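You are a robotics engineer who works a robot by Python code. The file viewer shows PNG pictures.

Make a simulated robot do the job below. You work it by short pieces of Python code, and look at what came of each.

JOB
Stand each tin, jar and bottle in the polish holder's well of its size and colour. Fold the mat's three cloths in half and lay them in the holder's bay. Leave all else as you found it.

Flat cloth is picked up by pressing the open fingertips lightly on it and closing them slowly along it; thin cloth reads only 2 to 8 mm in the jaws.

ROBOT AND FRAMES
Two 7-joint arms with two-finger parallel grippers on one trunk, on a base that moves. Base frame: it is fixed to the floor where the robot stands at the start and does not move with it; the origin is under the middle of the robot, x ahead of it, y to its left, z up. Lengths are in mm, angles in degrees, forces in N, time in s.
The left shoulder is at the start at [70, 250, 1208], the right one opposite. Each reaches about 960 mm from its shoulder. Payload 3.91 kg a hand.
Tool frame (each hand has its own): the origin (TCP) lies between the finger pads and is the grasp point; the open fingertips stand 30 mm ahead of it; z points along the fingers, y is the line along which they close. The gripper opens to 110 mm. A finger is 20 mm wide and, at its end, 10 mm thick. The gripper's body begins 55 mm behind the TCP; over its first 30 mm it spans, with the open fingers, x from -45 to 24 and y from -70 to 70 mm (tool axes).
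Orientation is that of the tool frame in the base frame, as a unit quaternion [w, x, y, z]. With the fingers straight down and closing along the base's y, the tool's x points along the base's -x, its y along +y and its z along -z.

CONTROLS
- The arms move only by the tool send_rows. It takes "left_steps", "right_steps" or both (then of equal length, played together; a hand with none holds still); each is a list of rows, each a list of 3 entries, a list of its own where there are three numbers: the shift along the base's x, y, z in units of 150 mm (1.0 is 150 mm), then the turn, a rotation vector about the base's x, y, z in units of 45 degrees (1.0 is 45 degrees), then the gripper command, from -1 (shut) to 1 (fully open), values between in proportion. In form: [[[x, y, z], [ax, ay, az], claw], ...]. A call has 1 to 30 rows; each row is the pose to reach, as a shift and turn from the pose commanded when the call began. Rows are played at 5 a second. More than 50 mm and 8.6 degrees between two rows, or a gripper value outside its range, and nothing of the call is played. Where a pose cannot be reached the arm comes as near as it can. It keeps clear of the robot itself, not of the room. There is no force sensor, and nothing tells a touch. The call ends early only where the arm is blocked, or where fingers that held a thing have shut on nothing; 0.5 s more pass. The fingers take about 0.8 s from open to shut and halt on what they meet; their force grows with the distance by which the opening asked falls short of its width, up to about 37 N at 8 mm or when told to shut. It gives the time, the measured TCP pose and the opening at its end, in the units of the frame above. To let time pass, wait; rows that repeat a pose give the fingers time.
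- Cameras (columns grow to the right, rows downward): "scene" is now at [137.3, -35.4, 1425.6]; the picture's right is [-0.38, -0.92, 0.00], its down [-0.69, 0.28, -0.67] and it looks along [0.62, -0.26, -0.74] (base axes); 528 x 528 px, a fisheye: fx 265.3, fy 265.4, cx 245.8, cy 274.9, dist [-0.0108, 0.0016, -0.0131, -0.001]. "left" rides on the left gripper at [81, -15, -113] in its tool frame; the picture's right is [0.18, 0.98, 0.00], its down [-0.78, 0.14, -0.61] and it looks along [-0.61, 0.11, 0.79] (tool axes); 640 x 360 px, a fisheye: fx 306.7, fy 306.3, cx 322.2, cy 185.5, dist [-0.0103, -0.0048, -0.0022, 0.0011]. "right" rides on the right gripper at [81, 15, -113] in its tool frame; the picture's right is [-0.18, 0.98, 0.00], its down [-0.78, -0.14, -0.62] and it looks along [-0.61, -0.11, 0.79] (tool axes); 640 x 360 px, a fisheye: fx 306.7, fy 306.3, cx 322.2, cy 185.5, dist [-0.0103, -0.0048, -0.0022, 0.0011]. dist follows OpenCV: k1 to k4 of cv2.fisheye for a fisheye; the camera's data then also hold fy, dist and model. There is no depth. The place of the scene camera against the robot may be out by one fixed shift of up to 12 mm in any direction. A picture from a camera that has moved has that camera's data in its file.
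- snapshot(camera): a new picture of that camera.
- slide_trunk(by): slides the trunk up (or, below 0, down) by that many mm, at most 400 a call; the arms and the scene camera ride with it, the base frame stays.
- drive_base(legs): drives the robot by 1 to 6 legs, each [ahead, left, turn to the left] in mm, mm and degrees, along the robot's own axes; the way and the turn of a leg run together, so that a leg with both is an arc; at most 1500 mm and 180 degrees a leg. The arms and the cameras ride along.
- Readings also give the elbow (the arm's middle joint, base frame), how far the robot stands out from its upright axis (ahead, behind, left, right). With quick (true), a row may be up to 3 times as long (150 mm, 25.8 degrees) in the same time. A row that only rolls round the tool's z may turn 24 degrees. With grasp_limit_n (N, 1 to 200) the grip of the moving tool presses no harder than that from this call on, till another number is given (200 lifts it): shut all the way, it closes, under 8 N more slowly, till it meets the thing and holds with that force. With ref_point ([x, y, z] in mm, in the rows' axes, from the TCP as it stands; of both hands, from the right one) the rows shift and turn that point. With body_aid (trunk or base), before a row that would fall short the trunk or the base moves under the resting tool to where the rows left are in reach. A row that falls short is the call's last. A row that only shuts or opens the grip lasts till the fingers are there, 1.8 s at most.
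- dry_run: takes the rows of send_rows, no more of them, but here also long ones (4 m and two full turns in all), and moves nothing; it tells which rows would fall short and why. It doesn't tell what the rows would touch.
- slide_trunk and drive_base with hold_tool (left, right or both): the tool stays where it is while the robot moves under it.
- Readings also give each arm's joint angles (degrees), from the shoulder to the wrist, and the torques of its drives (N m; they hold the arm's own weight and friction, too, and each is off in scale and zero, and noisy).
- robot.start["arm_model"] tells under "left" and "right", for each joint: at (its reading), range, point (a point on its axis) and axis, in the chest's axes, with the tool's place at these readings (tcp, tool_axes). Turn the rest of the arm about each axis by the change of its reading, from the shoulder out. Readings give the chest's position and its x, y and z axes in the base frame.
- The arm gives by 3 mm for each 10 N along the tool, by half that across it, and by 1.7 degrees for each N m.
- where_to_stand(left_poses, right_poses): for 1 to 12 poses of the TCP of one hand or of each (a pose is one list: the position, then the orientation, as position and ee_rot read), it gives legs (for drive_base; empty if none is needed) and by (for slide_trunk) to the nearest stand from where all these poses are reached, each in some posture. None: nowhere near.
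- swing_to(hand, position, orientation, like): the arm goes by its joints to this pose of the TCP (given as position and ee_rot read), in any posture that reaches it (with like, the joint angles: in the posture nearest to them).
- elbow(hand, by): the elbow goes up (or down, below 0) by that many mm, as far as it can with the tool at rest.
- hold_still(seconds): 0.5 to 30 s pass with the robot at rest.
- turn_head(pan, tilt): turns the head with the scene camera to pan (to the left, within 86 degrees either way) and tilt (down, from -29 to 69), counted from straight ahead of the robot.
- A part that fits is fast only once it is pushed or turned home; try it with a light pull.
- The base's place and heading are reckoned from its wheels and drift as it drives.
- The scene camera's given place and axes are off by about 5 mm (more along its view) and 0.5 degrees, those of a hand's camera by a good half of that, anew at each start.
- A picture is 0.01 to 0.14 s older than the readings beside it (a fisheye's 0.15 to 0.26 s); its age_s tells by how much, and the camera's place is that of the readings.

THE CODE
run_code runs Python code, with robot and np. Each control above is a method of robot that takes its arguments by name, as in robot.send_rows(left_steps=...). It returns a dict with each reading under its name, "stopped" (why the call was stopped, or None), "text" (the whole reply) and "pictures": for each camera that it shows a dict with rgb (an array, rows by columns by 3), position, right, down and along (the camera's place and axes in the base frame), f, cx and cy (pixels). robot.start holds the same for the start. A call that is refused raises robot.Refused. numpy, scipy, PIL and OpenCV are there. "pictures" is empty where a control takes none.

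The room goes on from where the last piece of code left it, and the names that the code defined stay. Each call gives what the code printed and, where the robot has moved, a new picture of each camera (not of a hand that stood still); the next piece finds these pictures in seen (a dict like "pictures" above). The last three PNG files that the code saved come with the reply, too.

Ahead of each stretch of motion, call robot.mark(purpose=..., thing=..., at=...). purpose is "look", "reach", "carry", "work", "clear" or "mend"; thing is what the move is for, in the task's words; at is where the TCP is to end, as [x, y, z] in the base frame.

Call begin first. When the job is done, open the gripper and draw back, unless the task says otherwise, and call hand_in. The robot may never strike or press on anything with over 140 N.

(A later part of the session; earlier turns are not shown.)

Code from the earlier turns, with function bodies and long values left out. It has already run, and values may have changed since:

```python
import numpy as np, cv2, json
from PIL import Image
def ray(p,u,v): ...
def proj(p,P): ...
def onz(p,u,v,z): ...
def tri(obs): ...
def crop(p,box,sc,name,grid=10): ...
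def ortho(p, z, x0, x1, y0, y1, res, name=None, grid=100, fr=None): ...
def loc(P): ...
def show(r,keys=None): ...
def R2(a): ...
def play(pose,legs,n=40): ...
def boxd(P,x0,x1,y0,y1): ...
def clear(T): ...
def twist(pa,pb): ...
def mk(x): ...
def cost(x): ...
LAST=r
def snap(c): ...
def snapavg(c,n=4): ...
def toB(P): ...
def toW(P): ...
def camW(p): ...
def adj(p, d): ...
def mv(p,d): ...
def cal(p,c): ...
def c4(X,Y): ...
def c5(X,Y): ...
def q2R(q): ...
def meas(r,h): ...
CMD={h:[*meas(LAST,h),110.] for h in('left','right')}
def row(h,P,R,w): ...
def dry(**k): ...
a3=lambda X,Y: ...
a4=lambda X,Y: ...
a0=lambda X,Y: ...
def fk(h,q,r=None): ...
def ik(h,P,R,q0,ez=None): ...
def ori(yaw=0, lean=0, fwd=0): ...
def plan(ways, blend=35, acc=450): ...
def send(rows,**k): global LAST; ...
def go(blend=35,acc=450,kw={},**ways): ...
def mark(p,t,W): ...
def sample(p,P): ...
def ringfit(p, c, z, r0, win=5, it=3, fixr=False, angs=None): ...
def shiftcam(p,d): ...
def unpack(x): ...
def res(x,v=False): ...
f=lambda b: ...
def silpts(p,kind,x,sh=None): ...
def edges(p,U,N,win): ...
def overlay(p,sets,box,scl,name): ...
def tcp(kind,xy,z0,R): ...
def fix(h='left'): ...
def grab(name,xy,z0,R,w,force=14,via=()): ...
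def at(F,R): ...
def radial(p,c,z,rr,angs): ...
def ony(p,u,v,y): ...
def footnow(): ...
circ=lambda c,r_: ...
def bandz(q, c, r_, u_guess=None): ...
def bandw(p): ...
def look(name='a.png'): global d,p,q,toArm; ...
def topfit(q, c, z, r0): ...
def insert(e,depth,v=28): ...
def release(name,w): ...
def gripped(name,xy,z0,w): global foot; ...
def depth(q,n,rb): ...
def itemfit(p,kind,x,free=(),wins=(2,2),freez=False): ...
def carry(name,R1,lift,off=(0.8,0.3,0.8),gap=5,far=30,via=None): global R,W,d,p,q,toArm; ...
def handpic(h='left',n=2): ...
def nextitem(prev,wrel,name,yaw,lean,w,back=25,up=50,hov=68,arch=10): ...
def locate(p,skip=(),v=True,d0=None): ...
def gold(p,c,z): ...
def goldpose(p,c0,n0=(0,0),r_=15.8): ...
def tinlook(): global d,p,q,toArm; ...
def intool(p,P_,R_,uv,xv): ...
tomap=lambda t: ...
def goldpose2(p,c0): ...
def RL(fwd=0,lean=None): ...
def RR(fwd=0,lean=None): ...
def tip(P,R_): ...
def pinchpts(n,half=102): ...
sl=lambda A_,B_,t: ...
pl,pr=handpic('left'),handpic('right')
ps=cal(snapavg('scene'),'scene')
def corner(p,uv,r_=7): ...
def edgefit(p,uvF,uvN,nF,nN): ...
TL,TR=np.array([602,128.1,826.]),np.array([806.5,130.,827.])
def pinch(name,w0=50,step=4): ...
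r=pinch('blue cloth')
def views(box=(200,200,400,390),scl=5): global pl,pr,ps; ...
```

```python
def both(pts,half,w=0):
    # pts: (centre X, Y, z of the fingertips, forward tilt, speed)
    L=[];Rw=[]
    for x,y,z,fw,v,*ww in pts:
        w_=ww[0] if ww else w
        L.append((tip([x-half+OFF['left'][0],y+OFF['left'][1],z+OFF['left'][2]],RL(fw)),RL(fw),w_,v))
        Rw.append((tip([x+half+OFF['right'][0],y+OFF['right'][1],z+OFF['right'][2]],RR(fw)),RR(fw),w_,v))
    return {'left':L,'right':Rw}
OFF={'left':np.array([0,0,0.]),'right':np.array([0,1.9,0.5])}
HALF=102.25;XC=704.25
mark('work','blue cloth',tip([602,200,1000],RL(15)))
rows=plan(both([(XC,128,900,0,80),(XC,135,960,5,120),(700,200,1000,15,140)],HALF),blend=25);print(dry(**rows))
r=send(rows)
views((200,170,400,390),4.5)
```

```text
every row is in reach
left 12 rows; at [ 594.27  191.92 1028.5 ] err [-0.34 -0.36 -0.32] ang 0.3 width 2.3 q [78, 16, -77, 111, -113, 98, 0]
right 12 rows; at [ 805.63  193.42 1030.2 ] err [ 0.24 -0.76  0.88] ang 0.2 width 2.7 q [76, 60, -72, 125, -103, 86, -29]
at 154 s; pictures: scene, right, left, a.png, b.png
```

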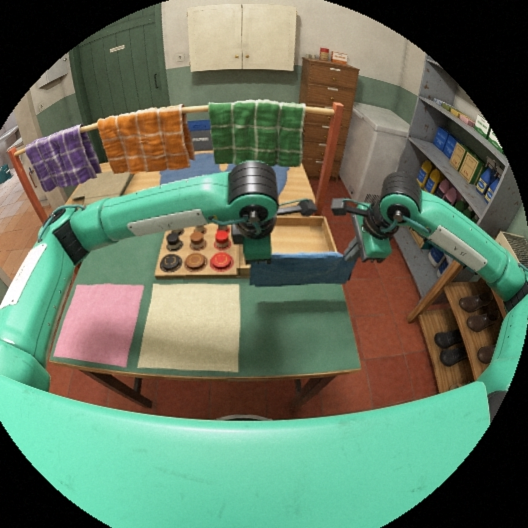

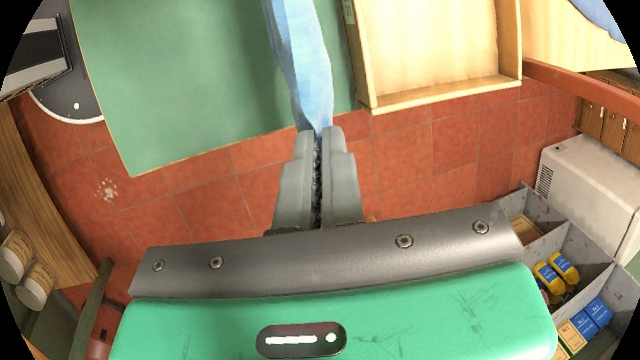

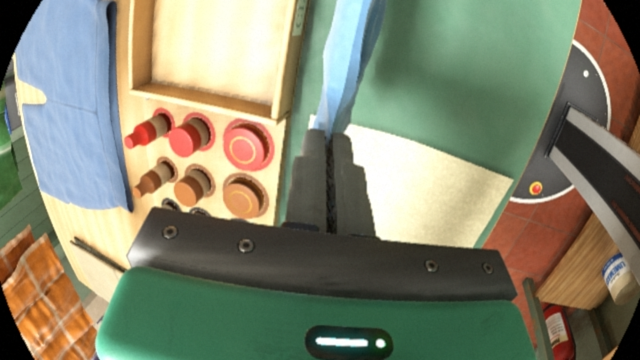

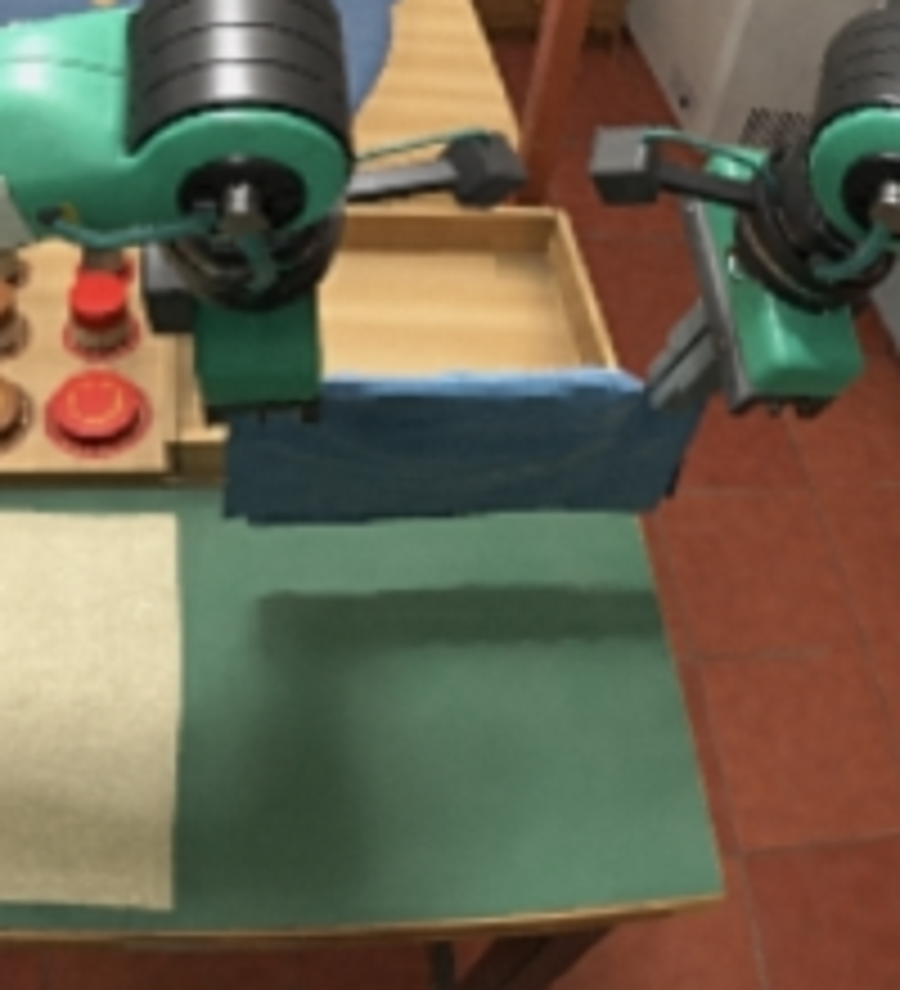

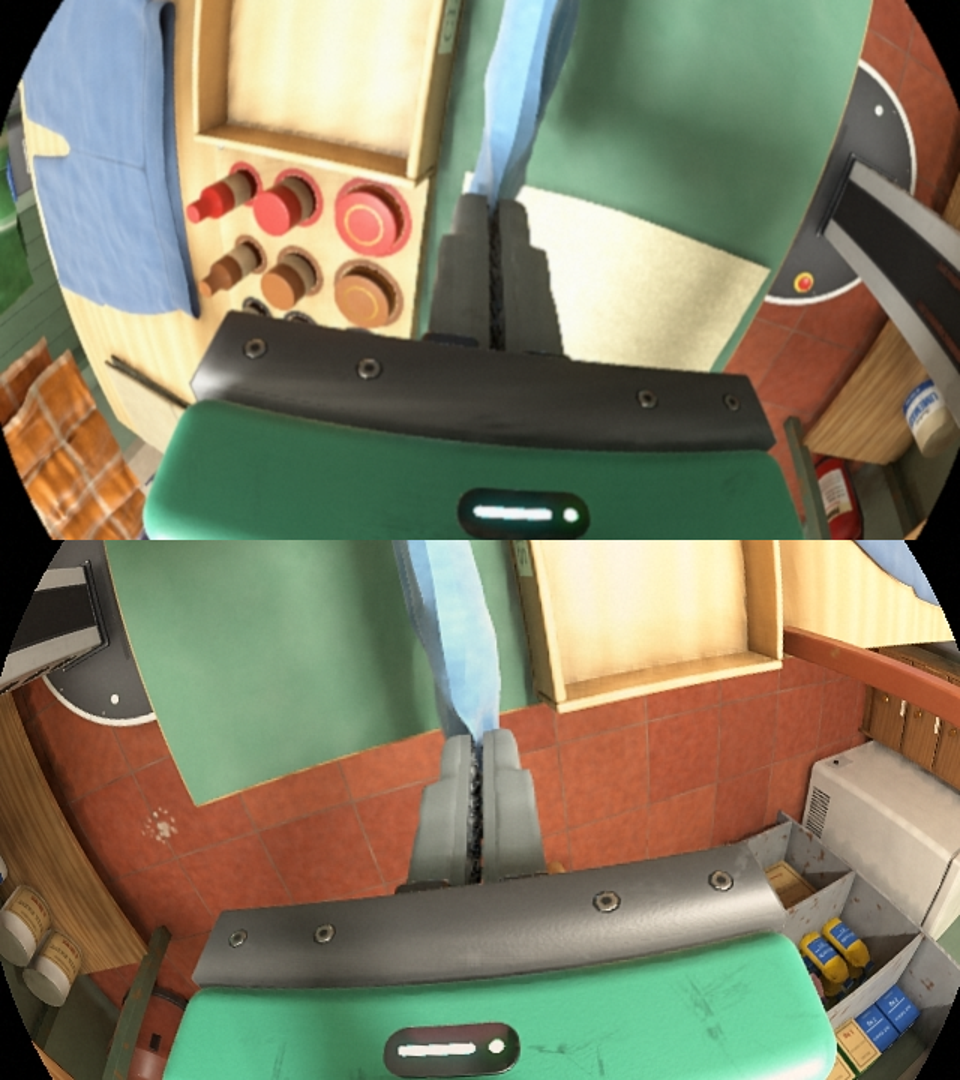

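```python
cs=lambda X,Y:(200+X/4.5-.5,170+Y/4.5-.5)
for XY in((225,517),(250,525),(450,515),(655,510),(675,495),(700,405),(480,372)):print(XY,ony(ps,*cs(*XY),197))
im=Image.new('RGB',(1200,800))
ortho(pr,867,730,880,260,520,0.4,'c.png',20);a1=Image.open('c.png').copy();ortho(pl,866,520,670,260,520,0.4,'c.png',20);a2=Image.open('c.png').copy()
im.paste(a1,(0,0));im.paste(a2,(0,400));im=im.crop((0,0,660,800));im.save('c.png')
```

```text
(225, 517) [577.51 197.   900.26]
(250, 525) [591.35 197.   892.41]
(450, 515) [702.15 197.   899.  ]
(655, 510) [824.86 197.   899.98]
(675, 495) [832.92 197.   914.16]
(700, 405) [821.76 197.   992.09]
(480, 372) [ 697.69  197.   1015.86]
at 154 s; pictures: c.png
```

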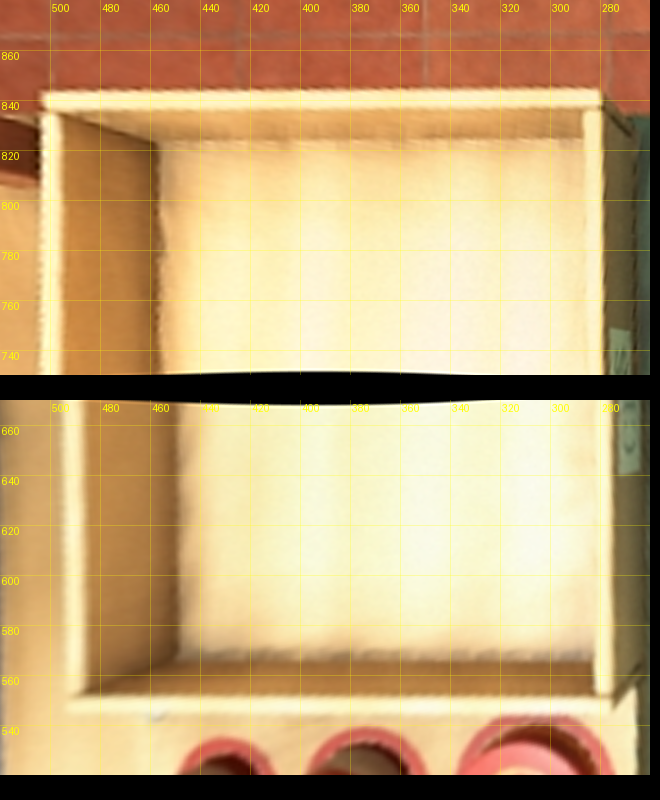

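```python
XB=692.5
def layin(dz=0,pre=(),yend=350):
    return both(list(pre)+[(XB,400,992+dz*.5,26,170),(XB,472,962+dz,28,110),(XB,450,932+dz,30,70),(XB,425,912+dz,32,70),(XB,yend+8,854+dz,40,75),(XB,yend,848+dz,42,50)],HALF)
rows=plan(layin(),blend=16,acc=350);print(len(rows['left']),dry(**rows))
```

```text
24 every row is in reach
at 154 s; pictures: scene
```

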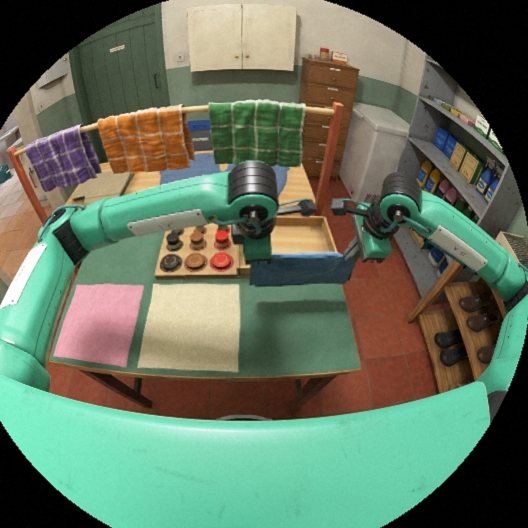

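```python
mark('carry','blue cloth',rows['left'][-1][0])
r=send(rows)
views((200,170,400,330),5.5)
```

```text
left 24 rows; at [586.67 329.45 870.1 ] err [-0.44 -0.59 -0.07] ang 0.2 width 2.3 q [68, 17, -91, 95, -154, 73, -4]
right 24 rows; at [797.27 330.62 871.6 ] err [-0.62 -1.31  0.93] ang 0.2 width 2.7 q [57, 51, -78, 107, -149, 56, -25]
at 159 s; pictures: scene, right, left, a.png, b.png
```

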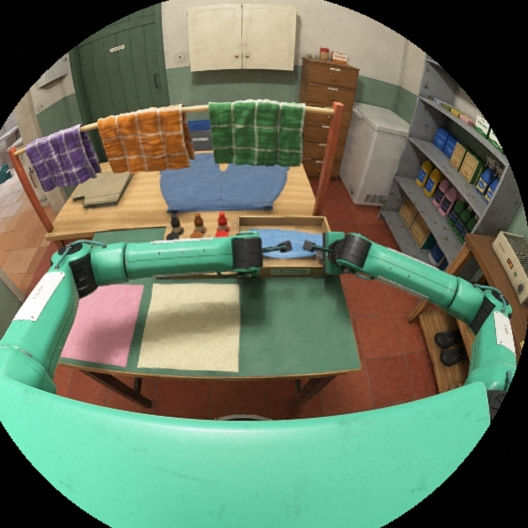

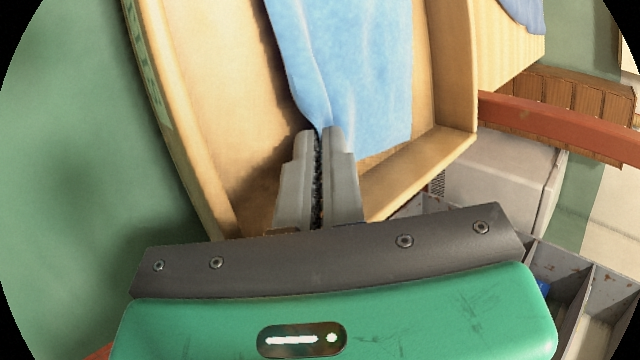

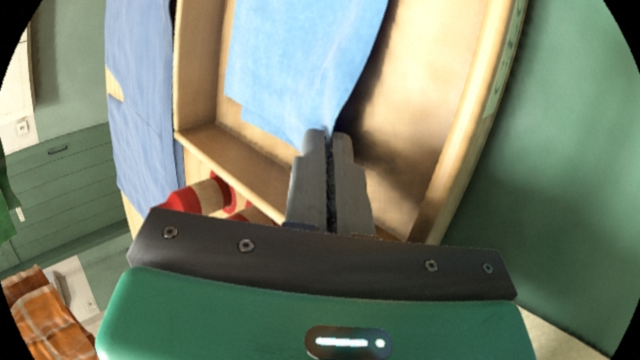

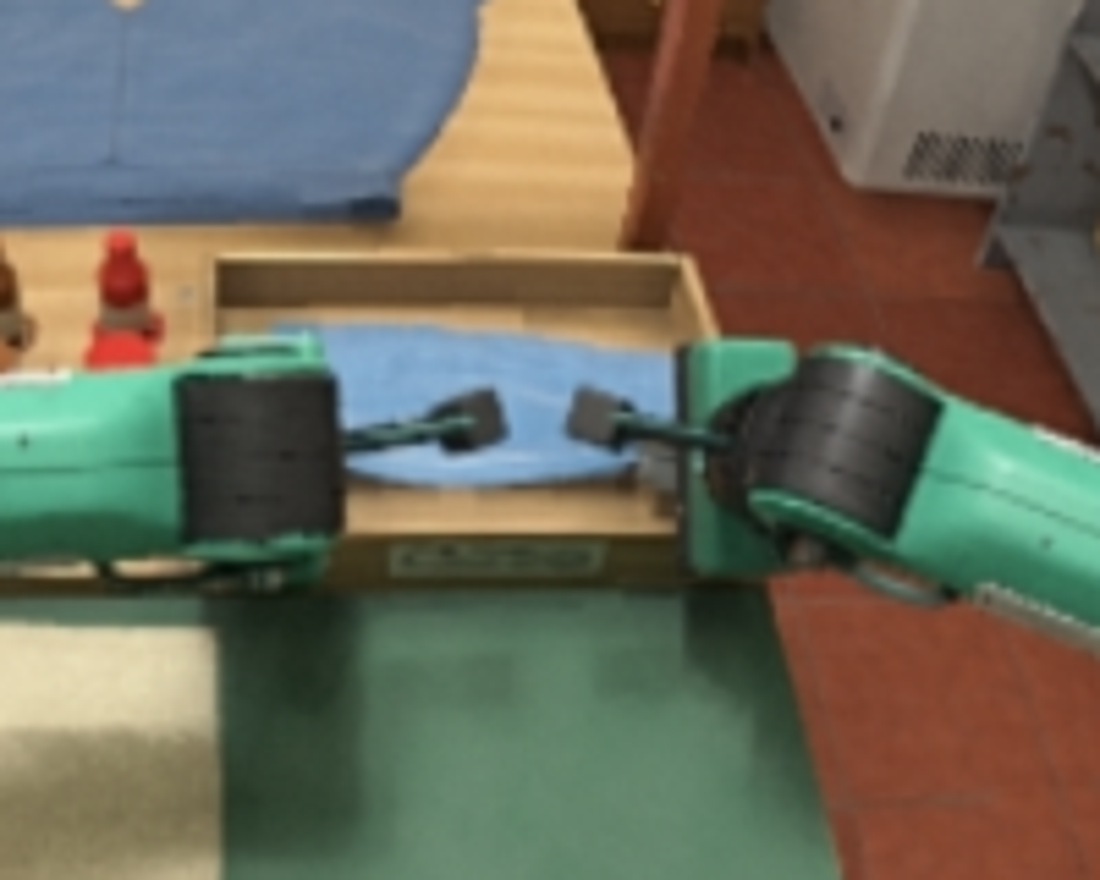

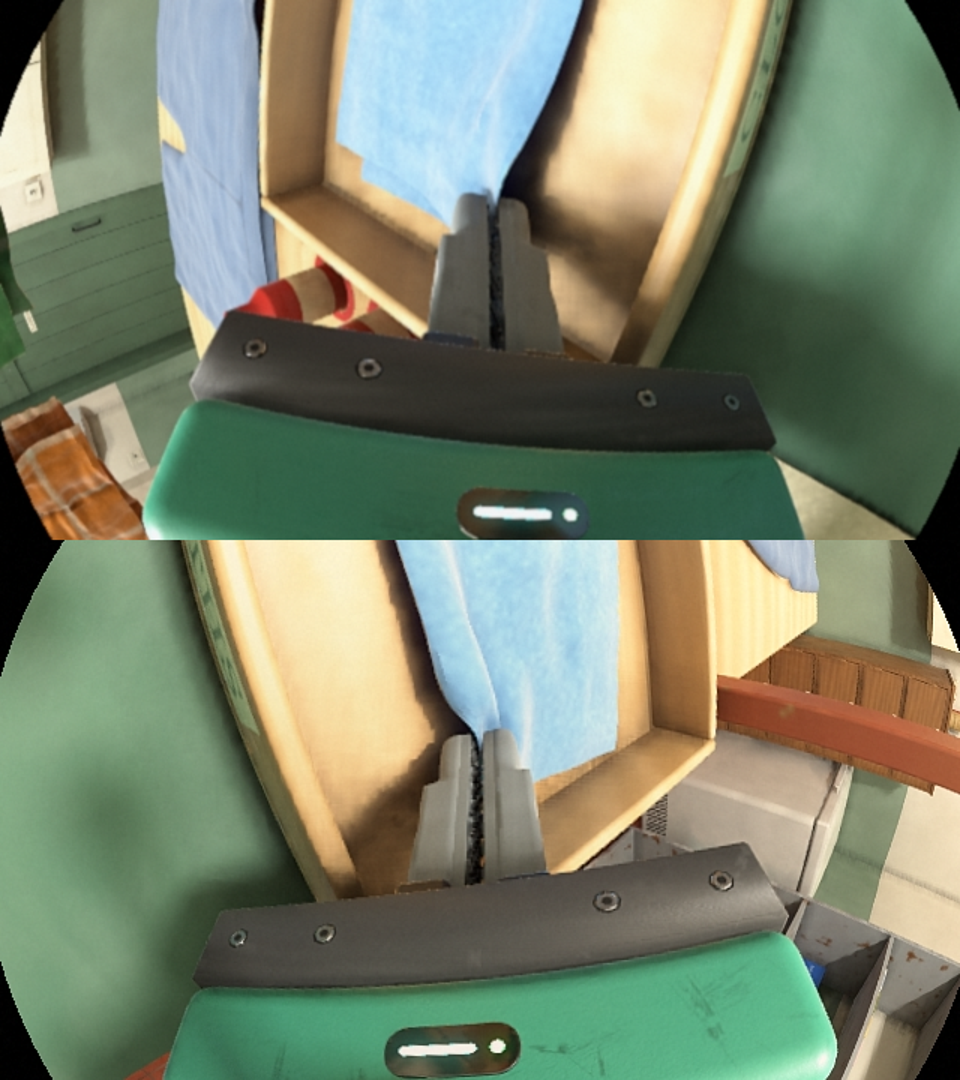

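```python
def bayviews(z=834,name='a.png'):
    ims=[]
    for p_ in(pl,pr,ps):
        ortho(p_,z,530,860,270,510,0.6,'c.png',50);ims.append(Image.open('c.png').copy().rotate(-90,expand=True))
    w,h=ims[0].size;im=Image.new('RGB',(2*w,2*h));im.paste(ims[0],(0,0));im.paste(ims[1],(w,0));im.paste(ims[2],(0,h));im.save(name)
bayviews()
for uv in((224.5,94),(241,104.5),(241,119)):print('L',onz(pl,*uv,834))
for uv in((410,140),(357,160)):print('R',onz(pr,*uv,835))
im=Image.new('RGB',(1200,600));im.paste(crop(pl,(210,50,360,200),4,None,0),(0,0));im.paste(crop(pr,(290,50,440,200),4,None,0),(600,0));im.save('b.png')
```

```text
L [583.55 468.12 834.  ]
L [581.59 444.11 834.  ]
L [570.13 442.58 834.  ]
R [836.27 450.21 835.  ]
R [825.87 387.93 835.  ]
at 159 s; pictures: c.png, a.png, b.png
```

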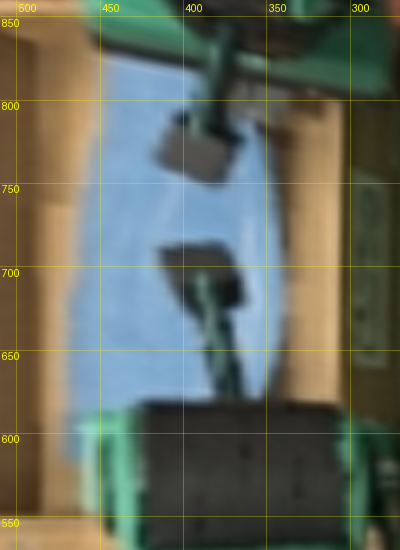

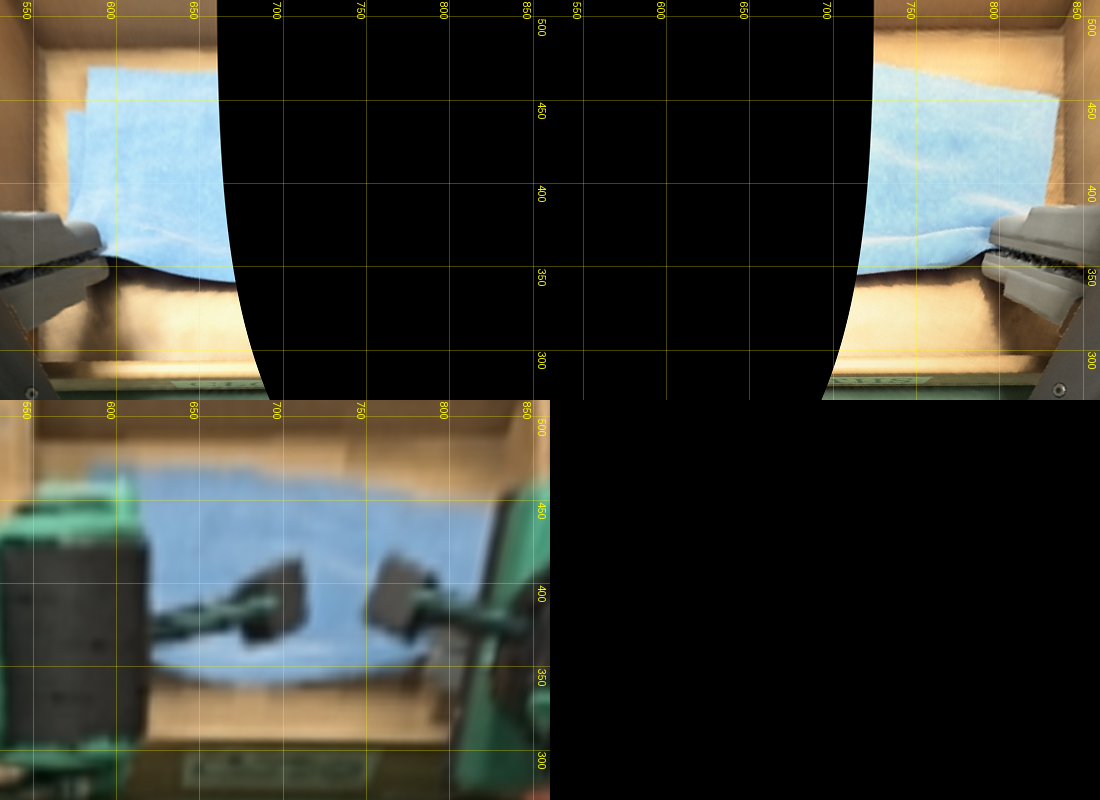

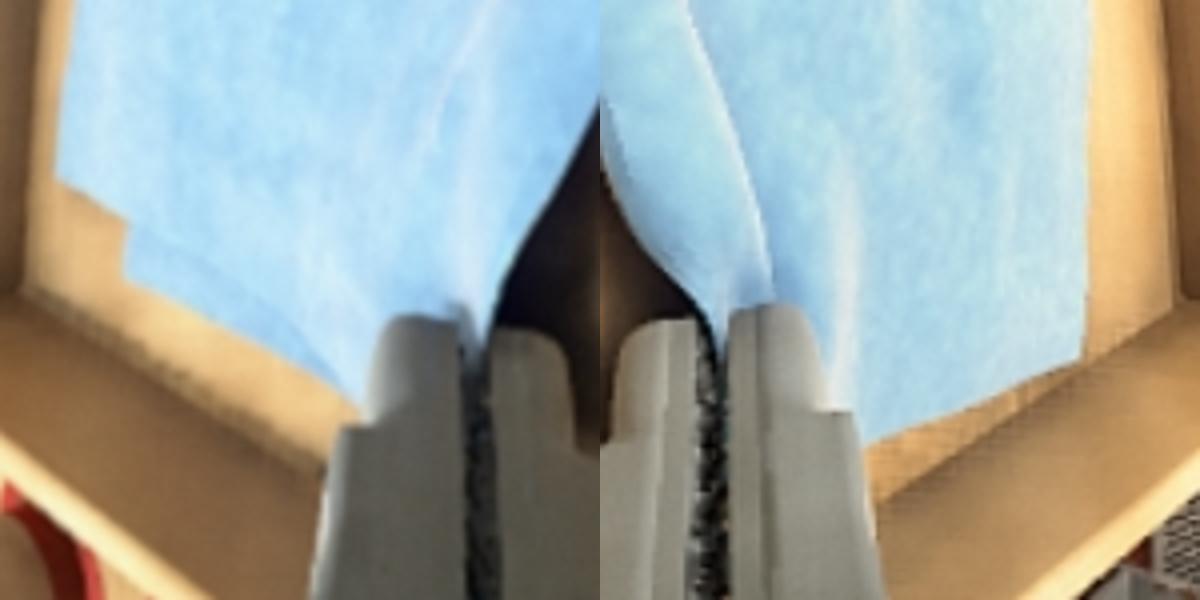

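```python
mark('work','blue cloth',tip([586,335,843],RL(42)))
r=go(left=[(tip([586.5,335,843],RL(42)),RL(42),0,35)],right=[(tip([790.5,347,844],RR(42)),RR(42),0,35)])
views((200,170,400,330),5.5);bayviews()
im=Image.new('RGB',(1200,600));im.paste(crop(pl,(200,50,350,200),4,None,10),(0,0));im.paste(crop(pr,(290,50,440,200),4,None,10),(600,0));im.save('b.png')
```

```text
left 3 rows; at [582.39 315.04 864.6 ] err [-0.97  0.01 -0.57] ang 0.3 width 2.3 q [67, 18, -92, 97, -155, 74, -2]
right 3 rows; at [793.83 325.69 866.8 ] err [ 0.2  -1.35  0.63] ang 0.2 width 2.7 q [57, 51, -78, 108, -150, 56, -24]
at 160 s; pictures: scene, right, left, c.png, a.png, b.png
```

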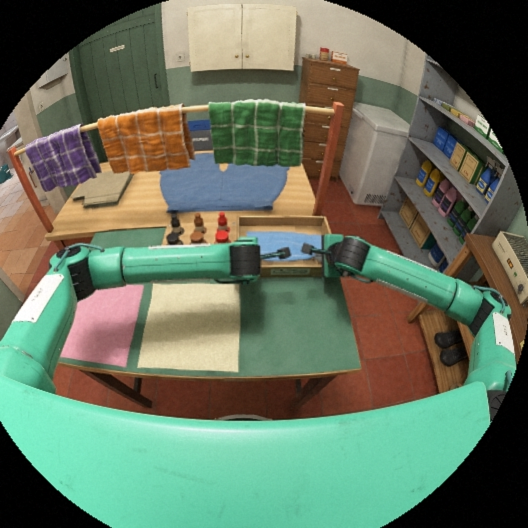

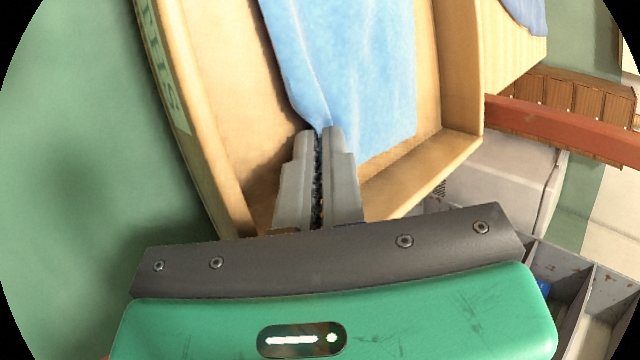

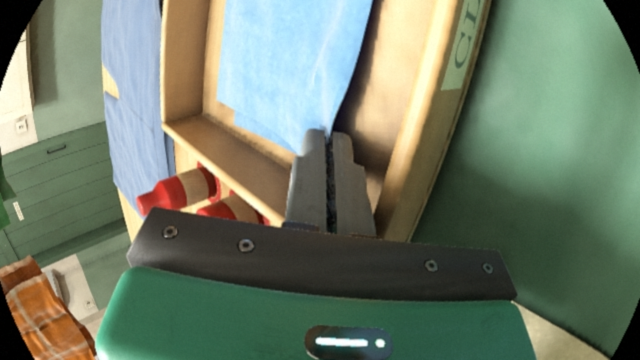

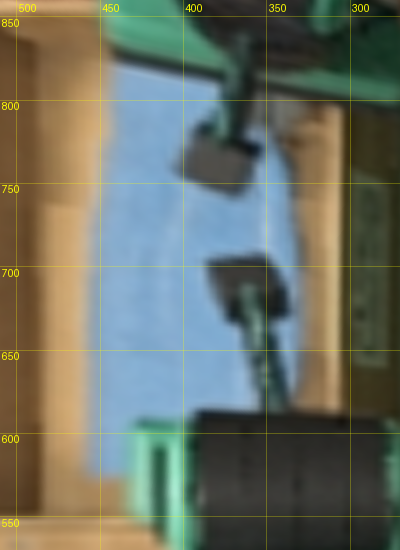

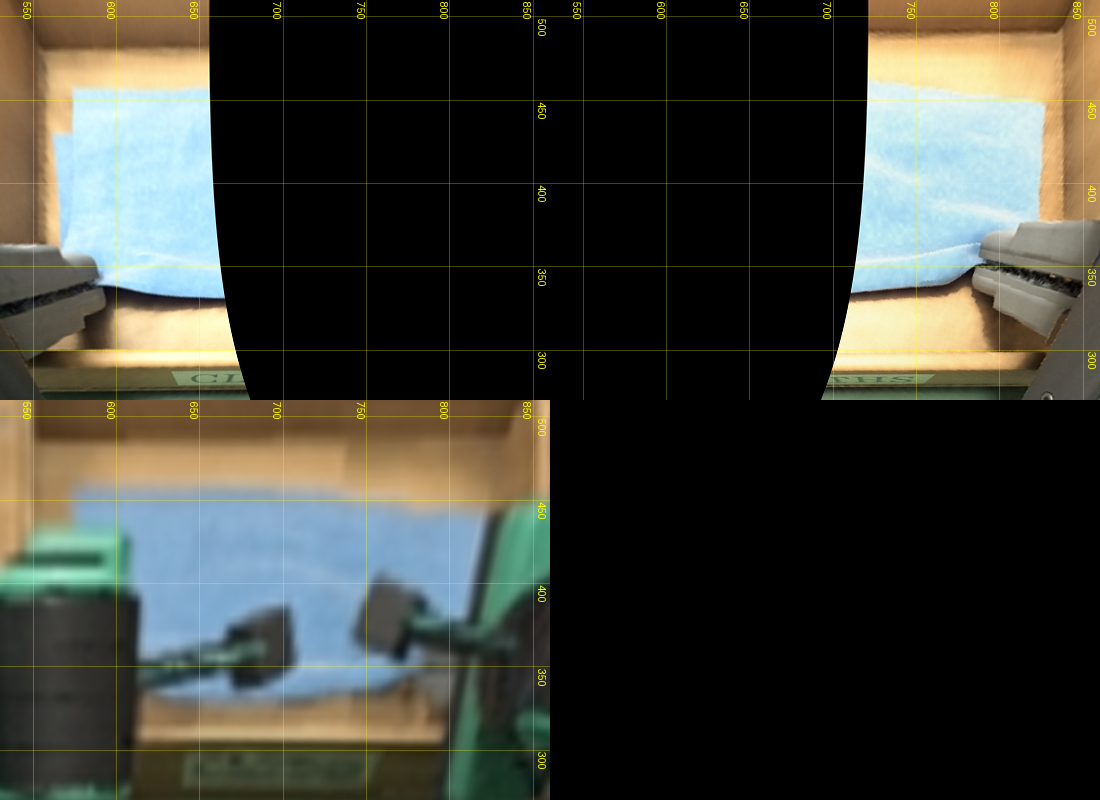

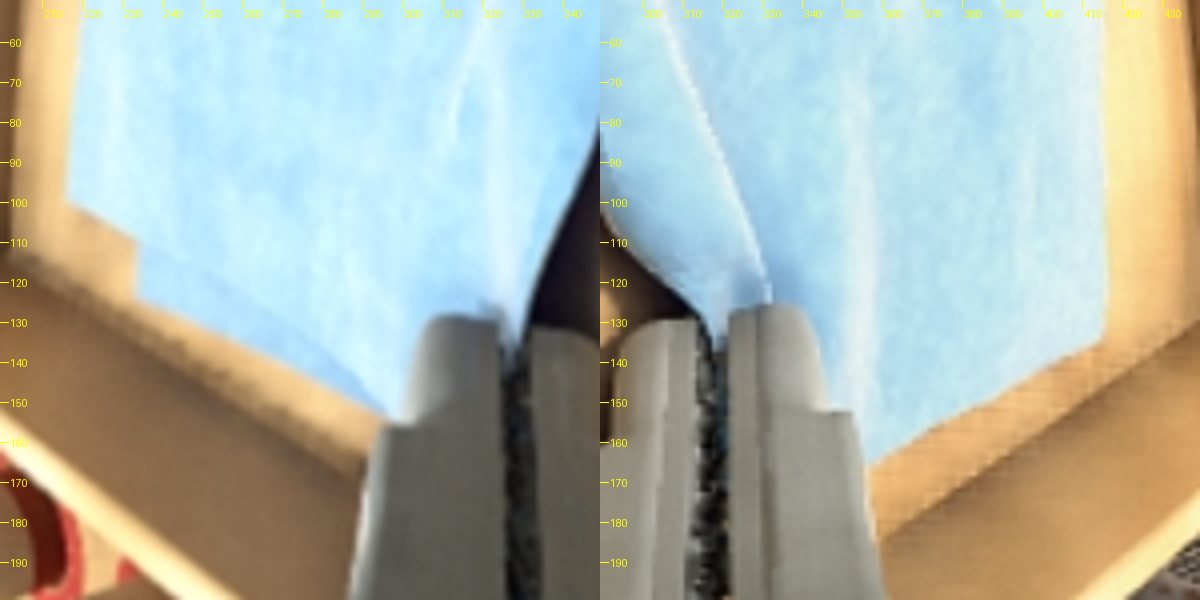

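```python
mark('mend','blue cloth',tip([592,330,836],RL(10)))
T0=np.array([586.5,335,843.]);ax=np.array([0,-np.sin(np.radians(42)),np.cos(np.radians(42))]);nr=np.array([0,np.cos(np.radians(42)),np.sin(np.radians(42))])
rows={'left':[(tip(T0+nr*3,RL(42)),RL(42),18),(tip(T0+nr*6,RL(42)),RL(42),18),(tip(T0+nr*6,RL(42)),RL(42),18)]}
keep=[*CMD['left']];CMD['left']=list(rows['left'][-1])
more=plan({'left':[(tip(T0+nr*7+ax*26,RL(40)),RL(40),18,70),(tip([591,348,872],RL(18)),RL(18),0,200),(tip([592,352,852],RL(10)),RL(10),0,120)]},blend=10)
CMD['left']=keep;rows['left']+=more['left'];print(dry(**rows))
r=send(rows)
views((200,170,400,330),5.5);bayviews()
crop(pl,(140,0,460,220),3.5,'b.png',10)
```

```text
every row is in reach
left 12 rows; at [588.44 346.17 881.2 ] err [-0.43 -0.65 -0.18] ang 0.3 width 0.0 q [71, 12, -82, 77, -116, 80, -25]
at 163 s; pictures: scene, left, c.png, a.png, b.png
```

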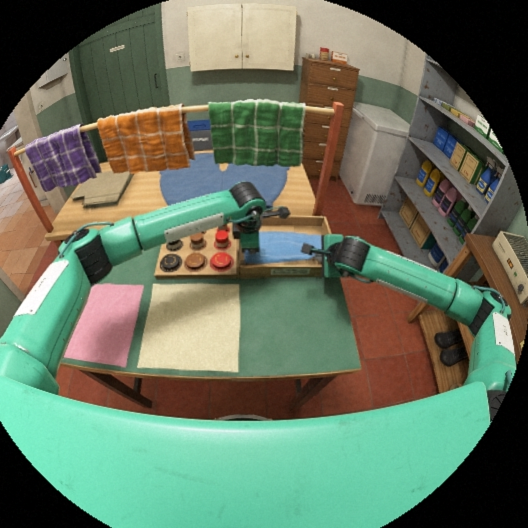

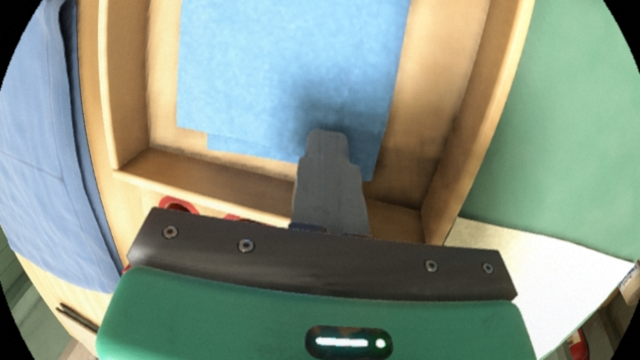

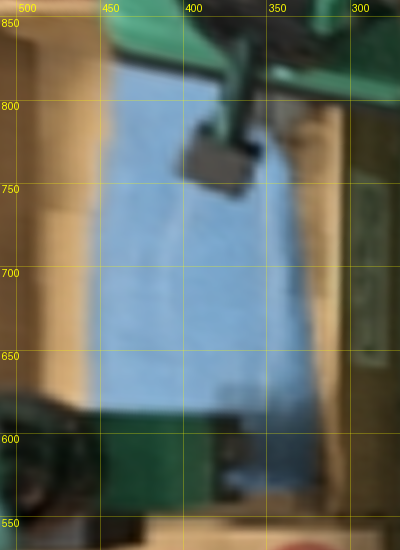

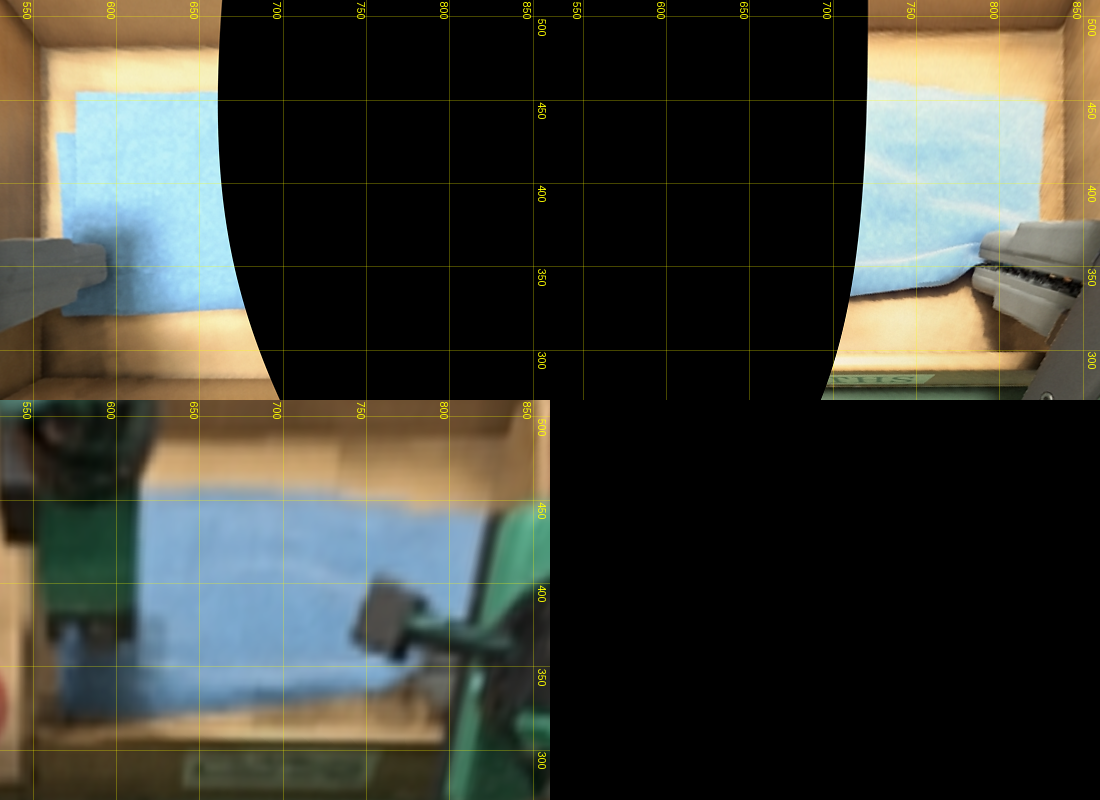

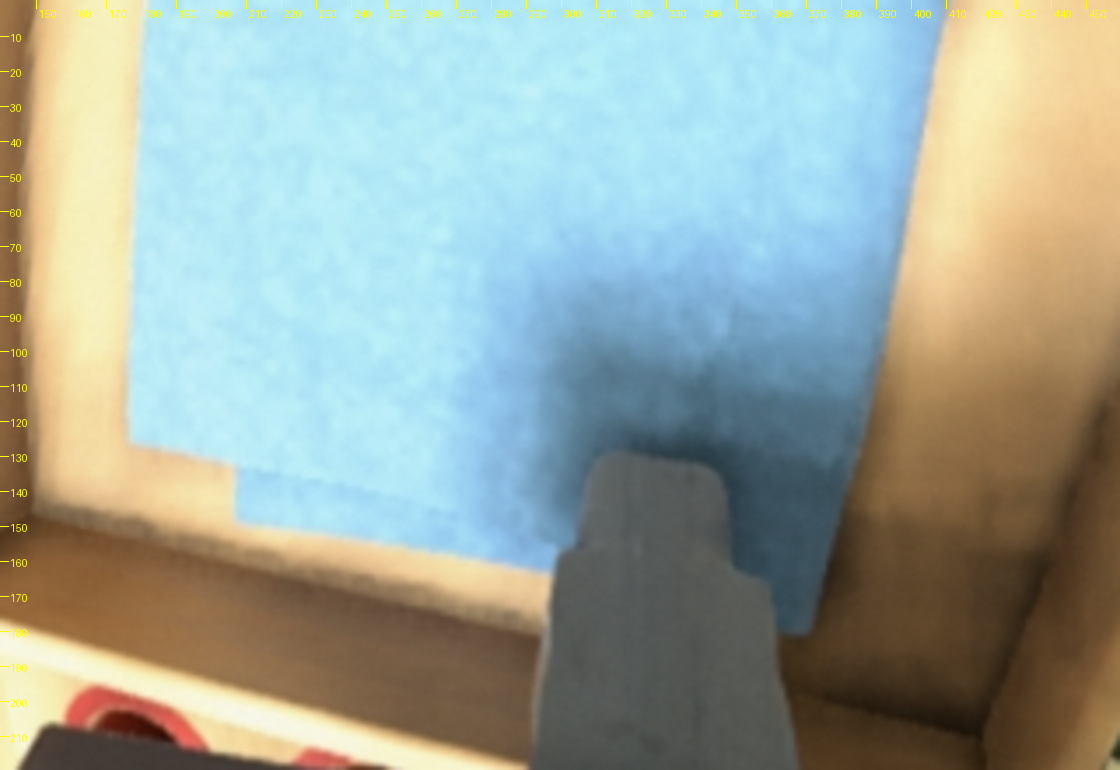

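```python
r=go(left=[(tip([592,353,835.5],RL(10)),RL(10),0,40),(tip([592,340,835.5],RL(10)),RL(10),0,22)],blend=1)
pl=handpic('left');ortho(pl,834,530,680,270,510,0.3,'c.png',20);Image.open('c.png').rotate(-90,expand=True).save('c.png')
```

```text
left 6 rows; at [588.21 334.77 866.  ] err [-0.65 -0.04  1.12] ang 0.3 width 0.0 q [70, 12, -83, 78, -117, 79, -24]
at 165 s; pictures: scene, left, c.png
```

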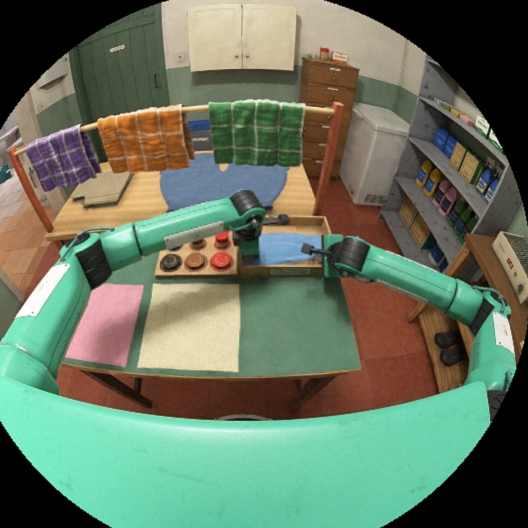

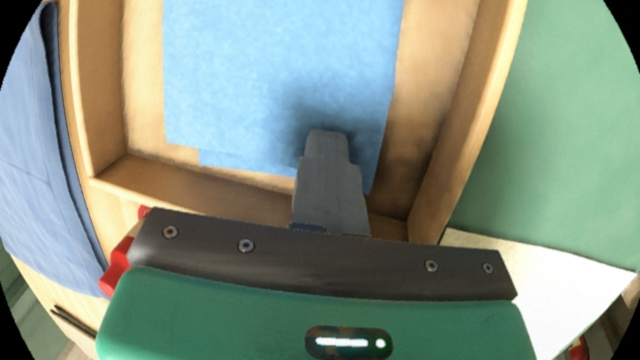

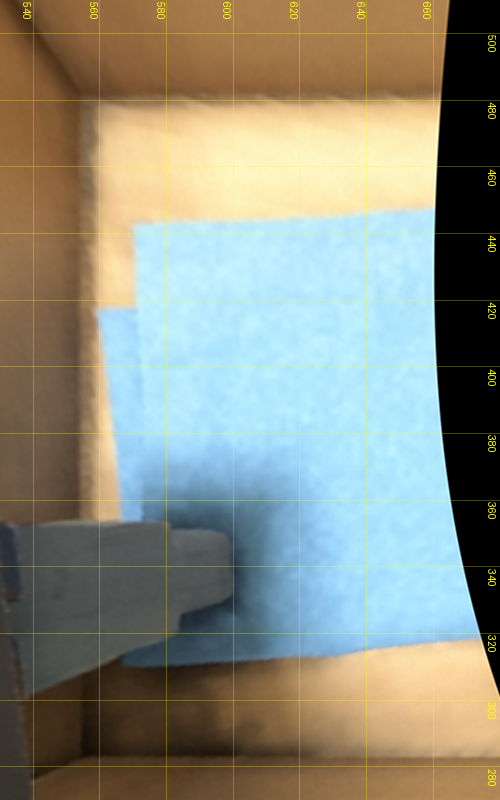

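```python
r=go(left=[(tip([592,353,835.5],RL(10)),RL(10),0,30),(tip([592,353,838.0],RL(10)),RL(10),0,15),(tip([592,316,838.0],RL(10)),RL(10),0,30)],blend=0.5)
pl=handpic('left');ortho(pl,834,530,680,270,510,0.3,'c.png',20);Image.open('c.png').rotate(-90,expand=True).save('c.png')
```

```text
left 10 rows; at [588.11 310.53 867.5 ] err [-0.75 -0.29  0.12] ang 0.3 width 0.0 q [69, 14, -83, 84, -118, 80, -20]
at 167 s; pictures: scene, left, c.png
```

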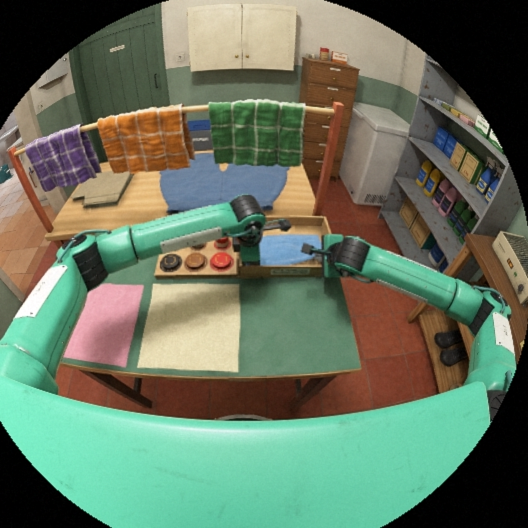

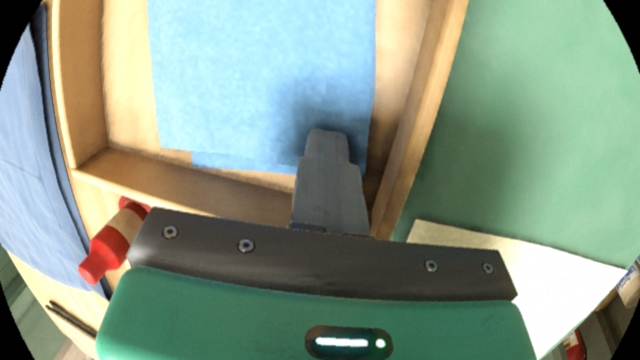

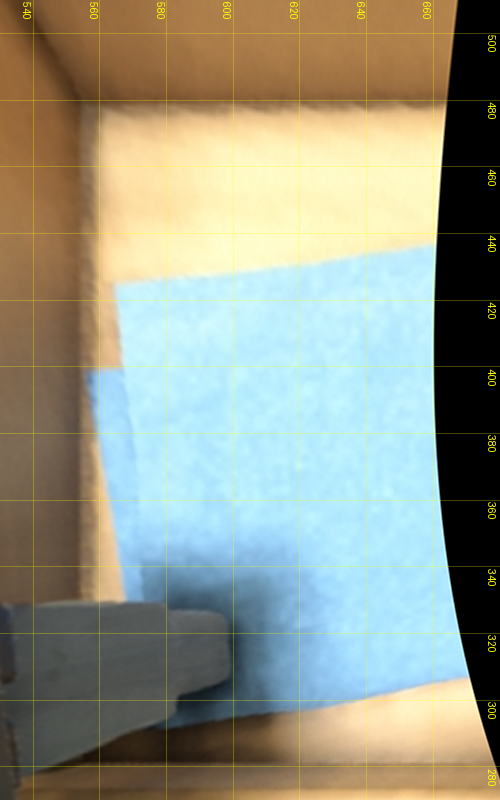

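```python
r=go(left=[(tip([592,317,837.0],RL(10)),RL(10),0,15),(tip([592,357,836.8],RL(10)),RL(10),0,45)],blend=0.5)
pl=handpic('left');pr=handpic('right');ps=cal(snapavg('scene'),'scene');bayviews()
```

```text
left 6 rows; at [587.91 351.15 865.9 ] err [-0.96 -0.67 -0.28] ang 0.3 width 0.0 q [70, 11, -83, 75, -116, 78, -26]
at 169 s; pictures: scene, left, c.png, a.png
```

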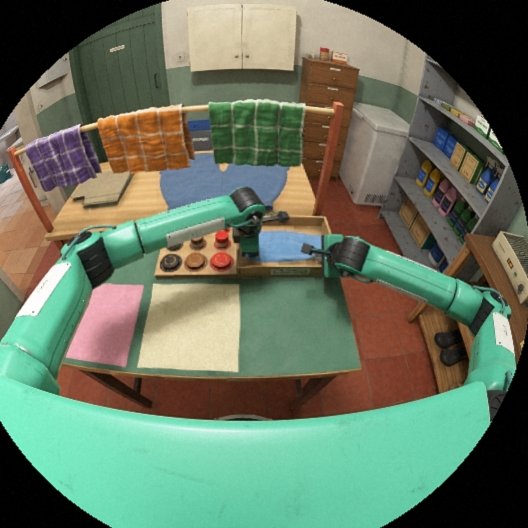

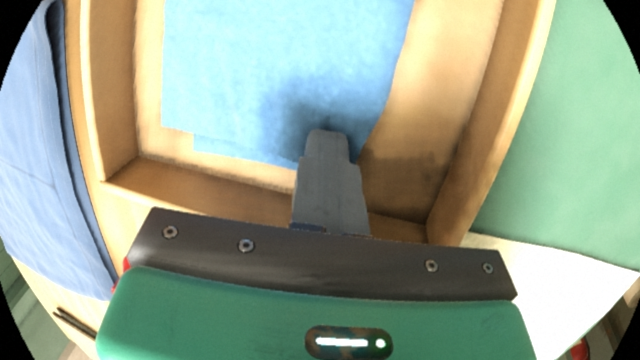

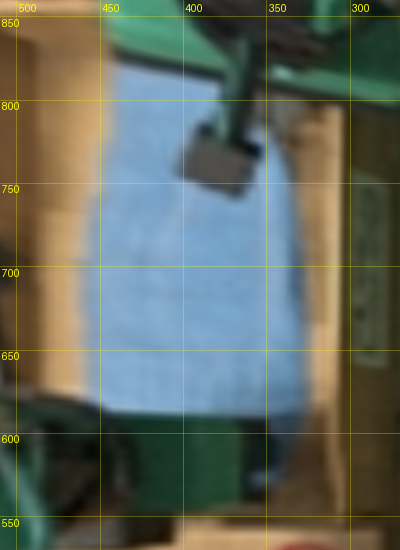

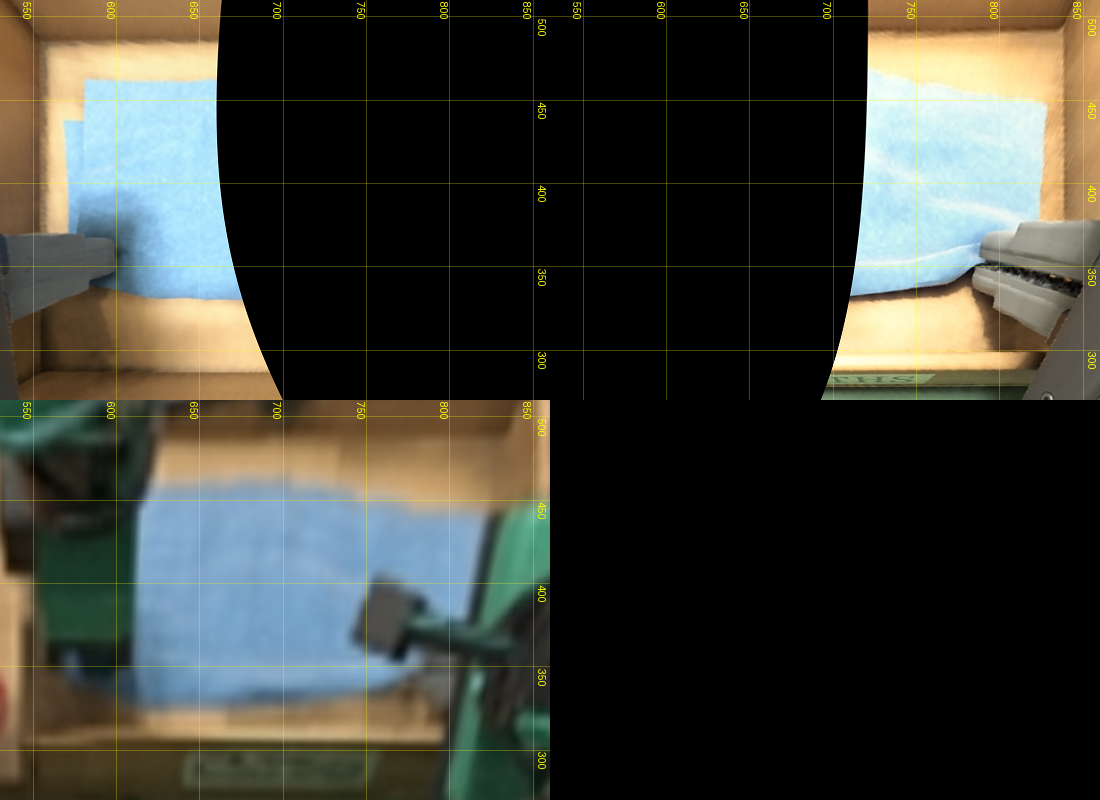

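```python
def axes_(fw):return np.array([0,-np.sin(np.radians(fw)),np.cos(np.radians(fw))]),np.array([0,np.cos(np.radians(fw)),np.sin(np.radians(fw))])
def curtip(h):return CMD[h][0]+CMD[h][1].apply([0,0,30])
ax,nr=axes_(42);T0=curtip('right');Tl=curtip('left')
mark('clear','blue cloth',tip(T0+ax*30,RR(42)))
send({'right':[(tip(T0+nr*3,RR(42)),RR(42),18),(tip(T0+nr*6,RR(42)),RR(42),18)],'left':[(tip(Tl+[0,0,2],RL(10)),RL(10),0),(tip(Tl+[0,0,5],RL(10)),RL(10),0)]})
a,b_=pinchpts('cream');TILT={'left':-0.6,'right':0.0};W0=42
mark('reach','cream cloth',tip([*a,826],RL()))
L=[(tip(Tl+[0,-10,35],RL(12)),RL(12),5,70),(tip([575,285,925],RL(12)),RL(12),25,200),(tip([a[0]+45,a[1]+20,895],RL(0)),RL(0),W0,235),(tip([*a,850],RL(TILT['left'])),RL(TILT['left']),W0,150)]
Rw=[(tip(T0+nr*7+ax*30,RR(40)),RR(40),18,70),(tip([779,285,925],RR(25)),RR(25),25,200),(tip([b_[0]+45,b_[1]+20,895],RR(3)),RR(3),W0,235),(tip([b_[0],b_[1]+1.9,851],RR(TILT['right'])),RR(TILT['right']),W0,150)]
rows=plan({'left':L,'right':Rw},blend=22);print(dry(**rows))
r=send(rows)
views((220,200,360,300),8);ortho(ps,834,530,860,270,510,0.35,'c.png',50);Image.open('c.png').rotate(-90,expand=True).save('c.png')
```

```text
right 2 rows; at [793.65 330.42 870.6 ] err [ 0.01 -1.07  0.41] ang 0.3 width 17.9 q [57, 51, -77, 107, -149, 56, -25]
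left 2 rows; at [588.61 351.77 870.6 ] err [-0.25 -0.05 -0.58] ang 0.1 width 0.0 q [70, 11, -82, 75, -116, 78, -26]
every row is in reach
left 14 rows; at [318.72 128.77 880.  ] err [-0.52  0.18  0.17] ang 0.3 width 42.9 q [60, 59, -78, 125, -108, 82, -24]
right 14 rows; at [529.74 128.6  881.9 ] err [ 0.23 -0.74  1.06] ang 0.2 width 42.9 q [63, 19, -82, 111, -115, 91, -2]
at 173 s; pictures: scene, right, left, a.png, b.png, c.png
```

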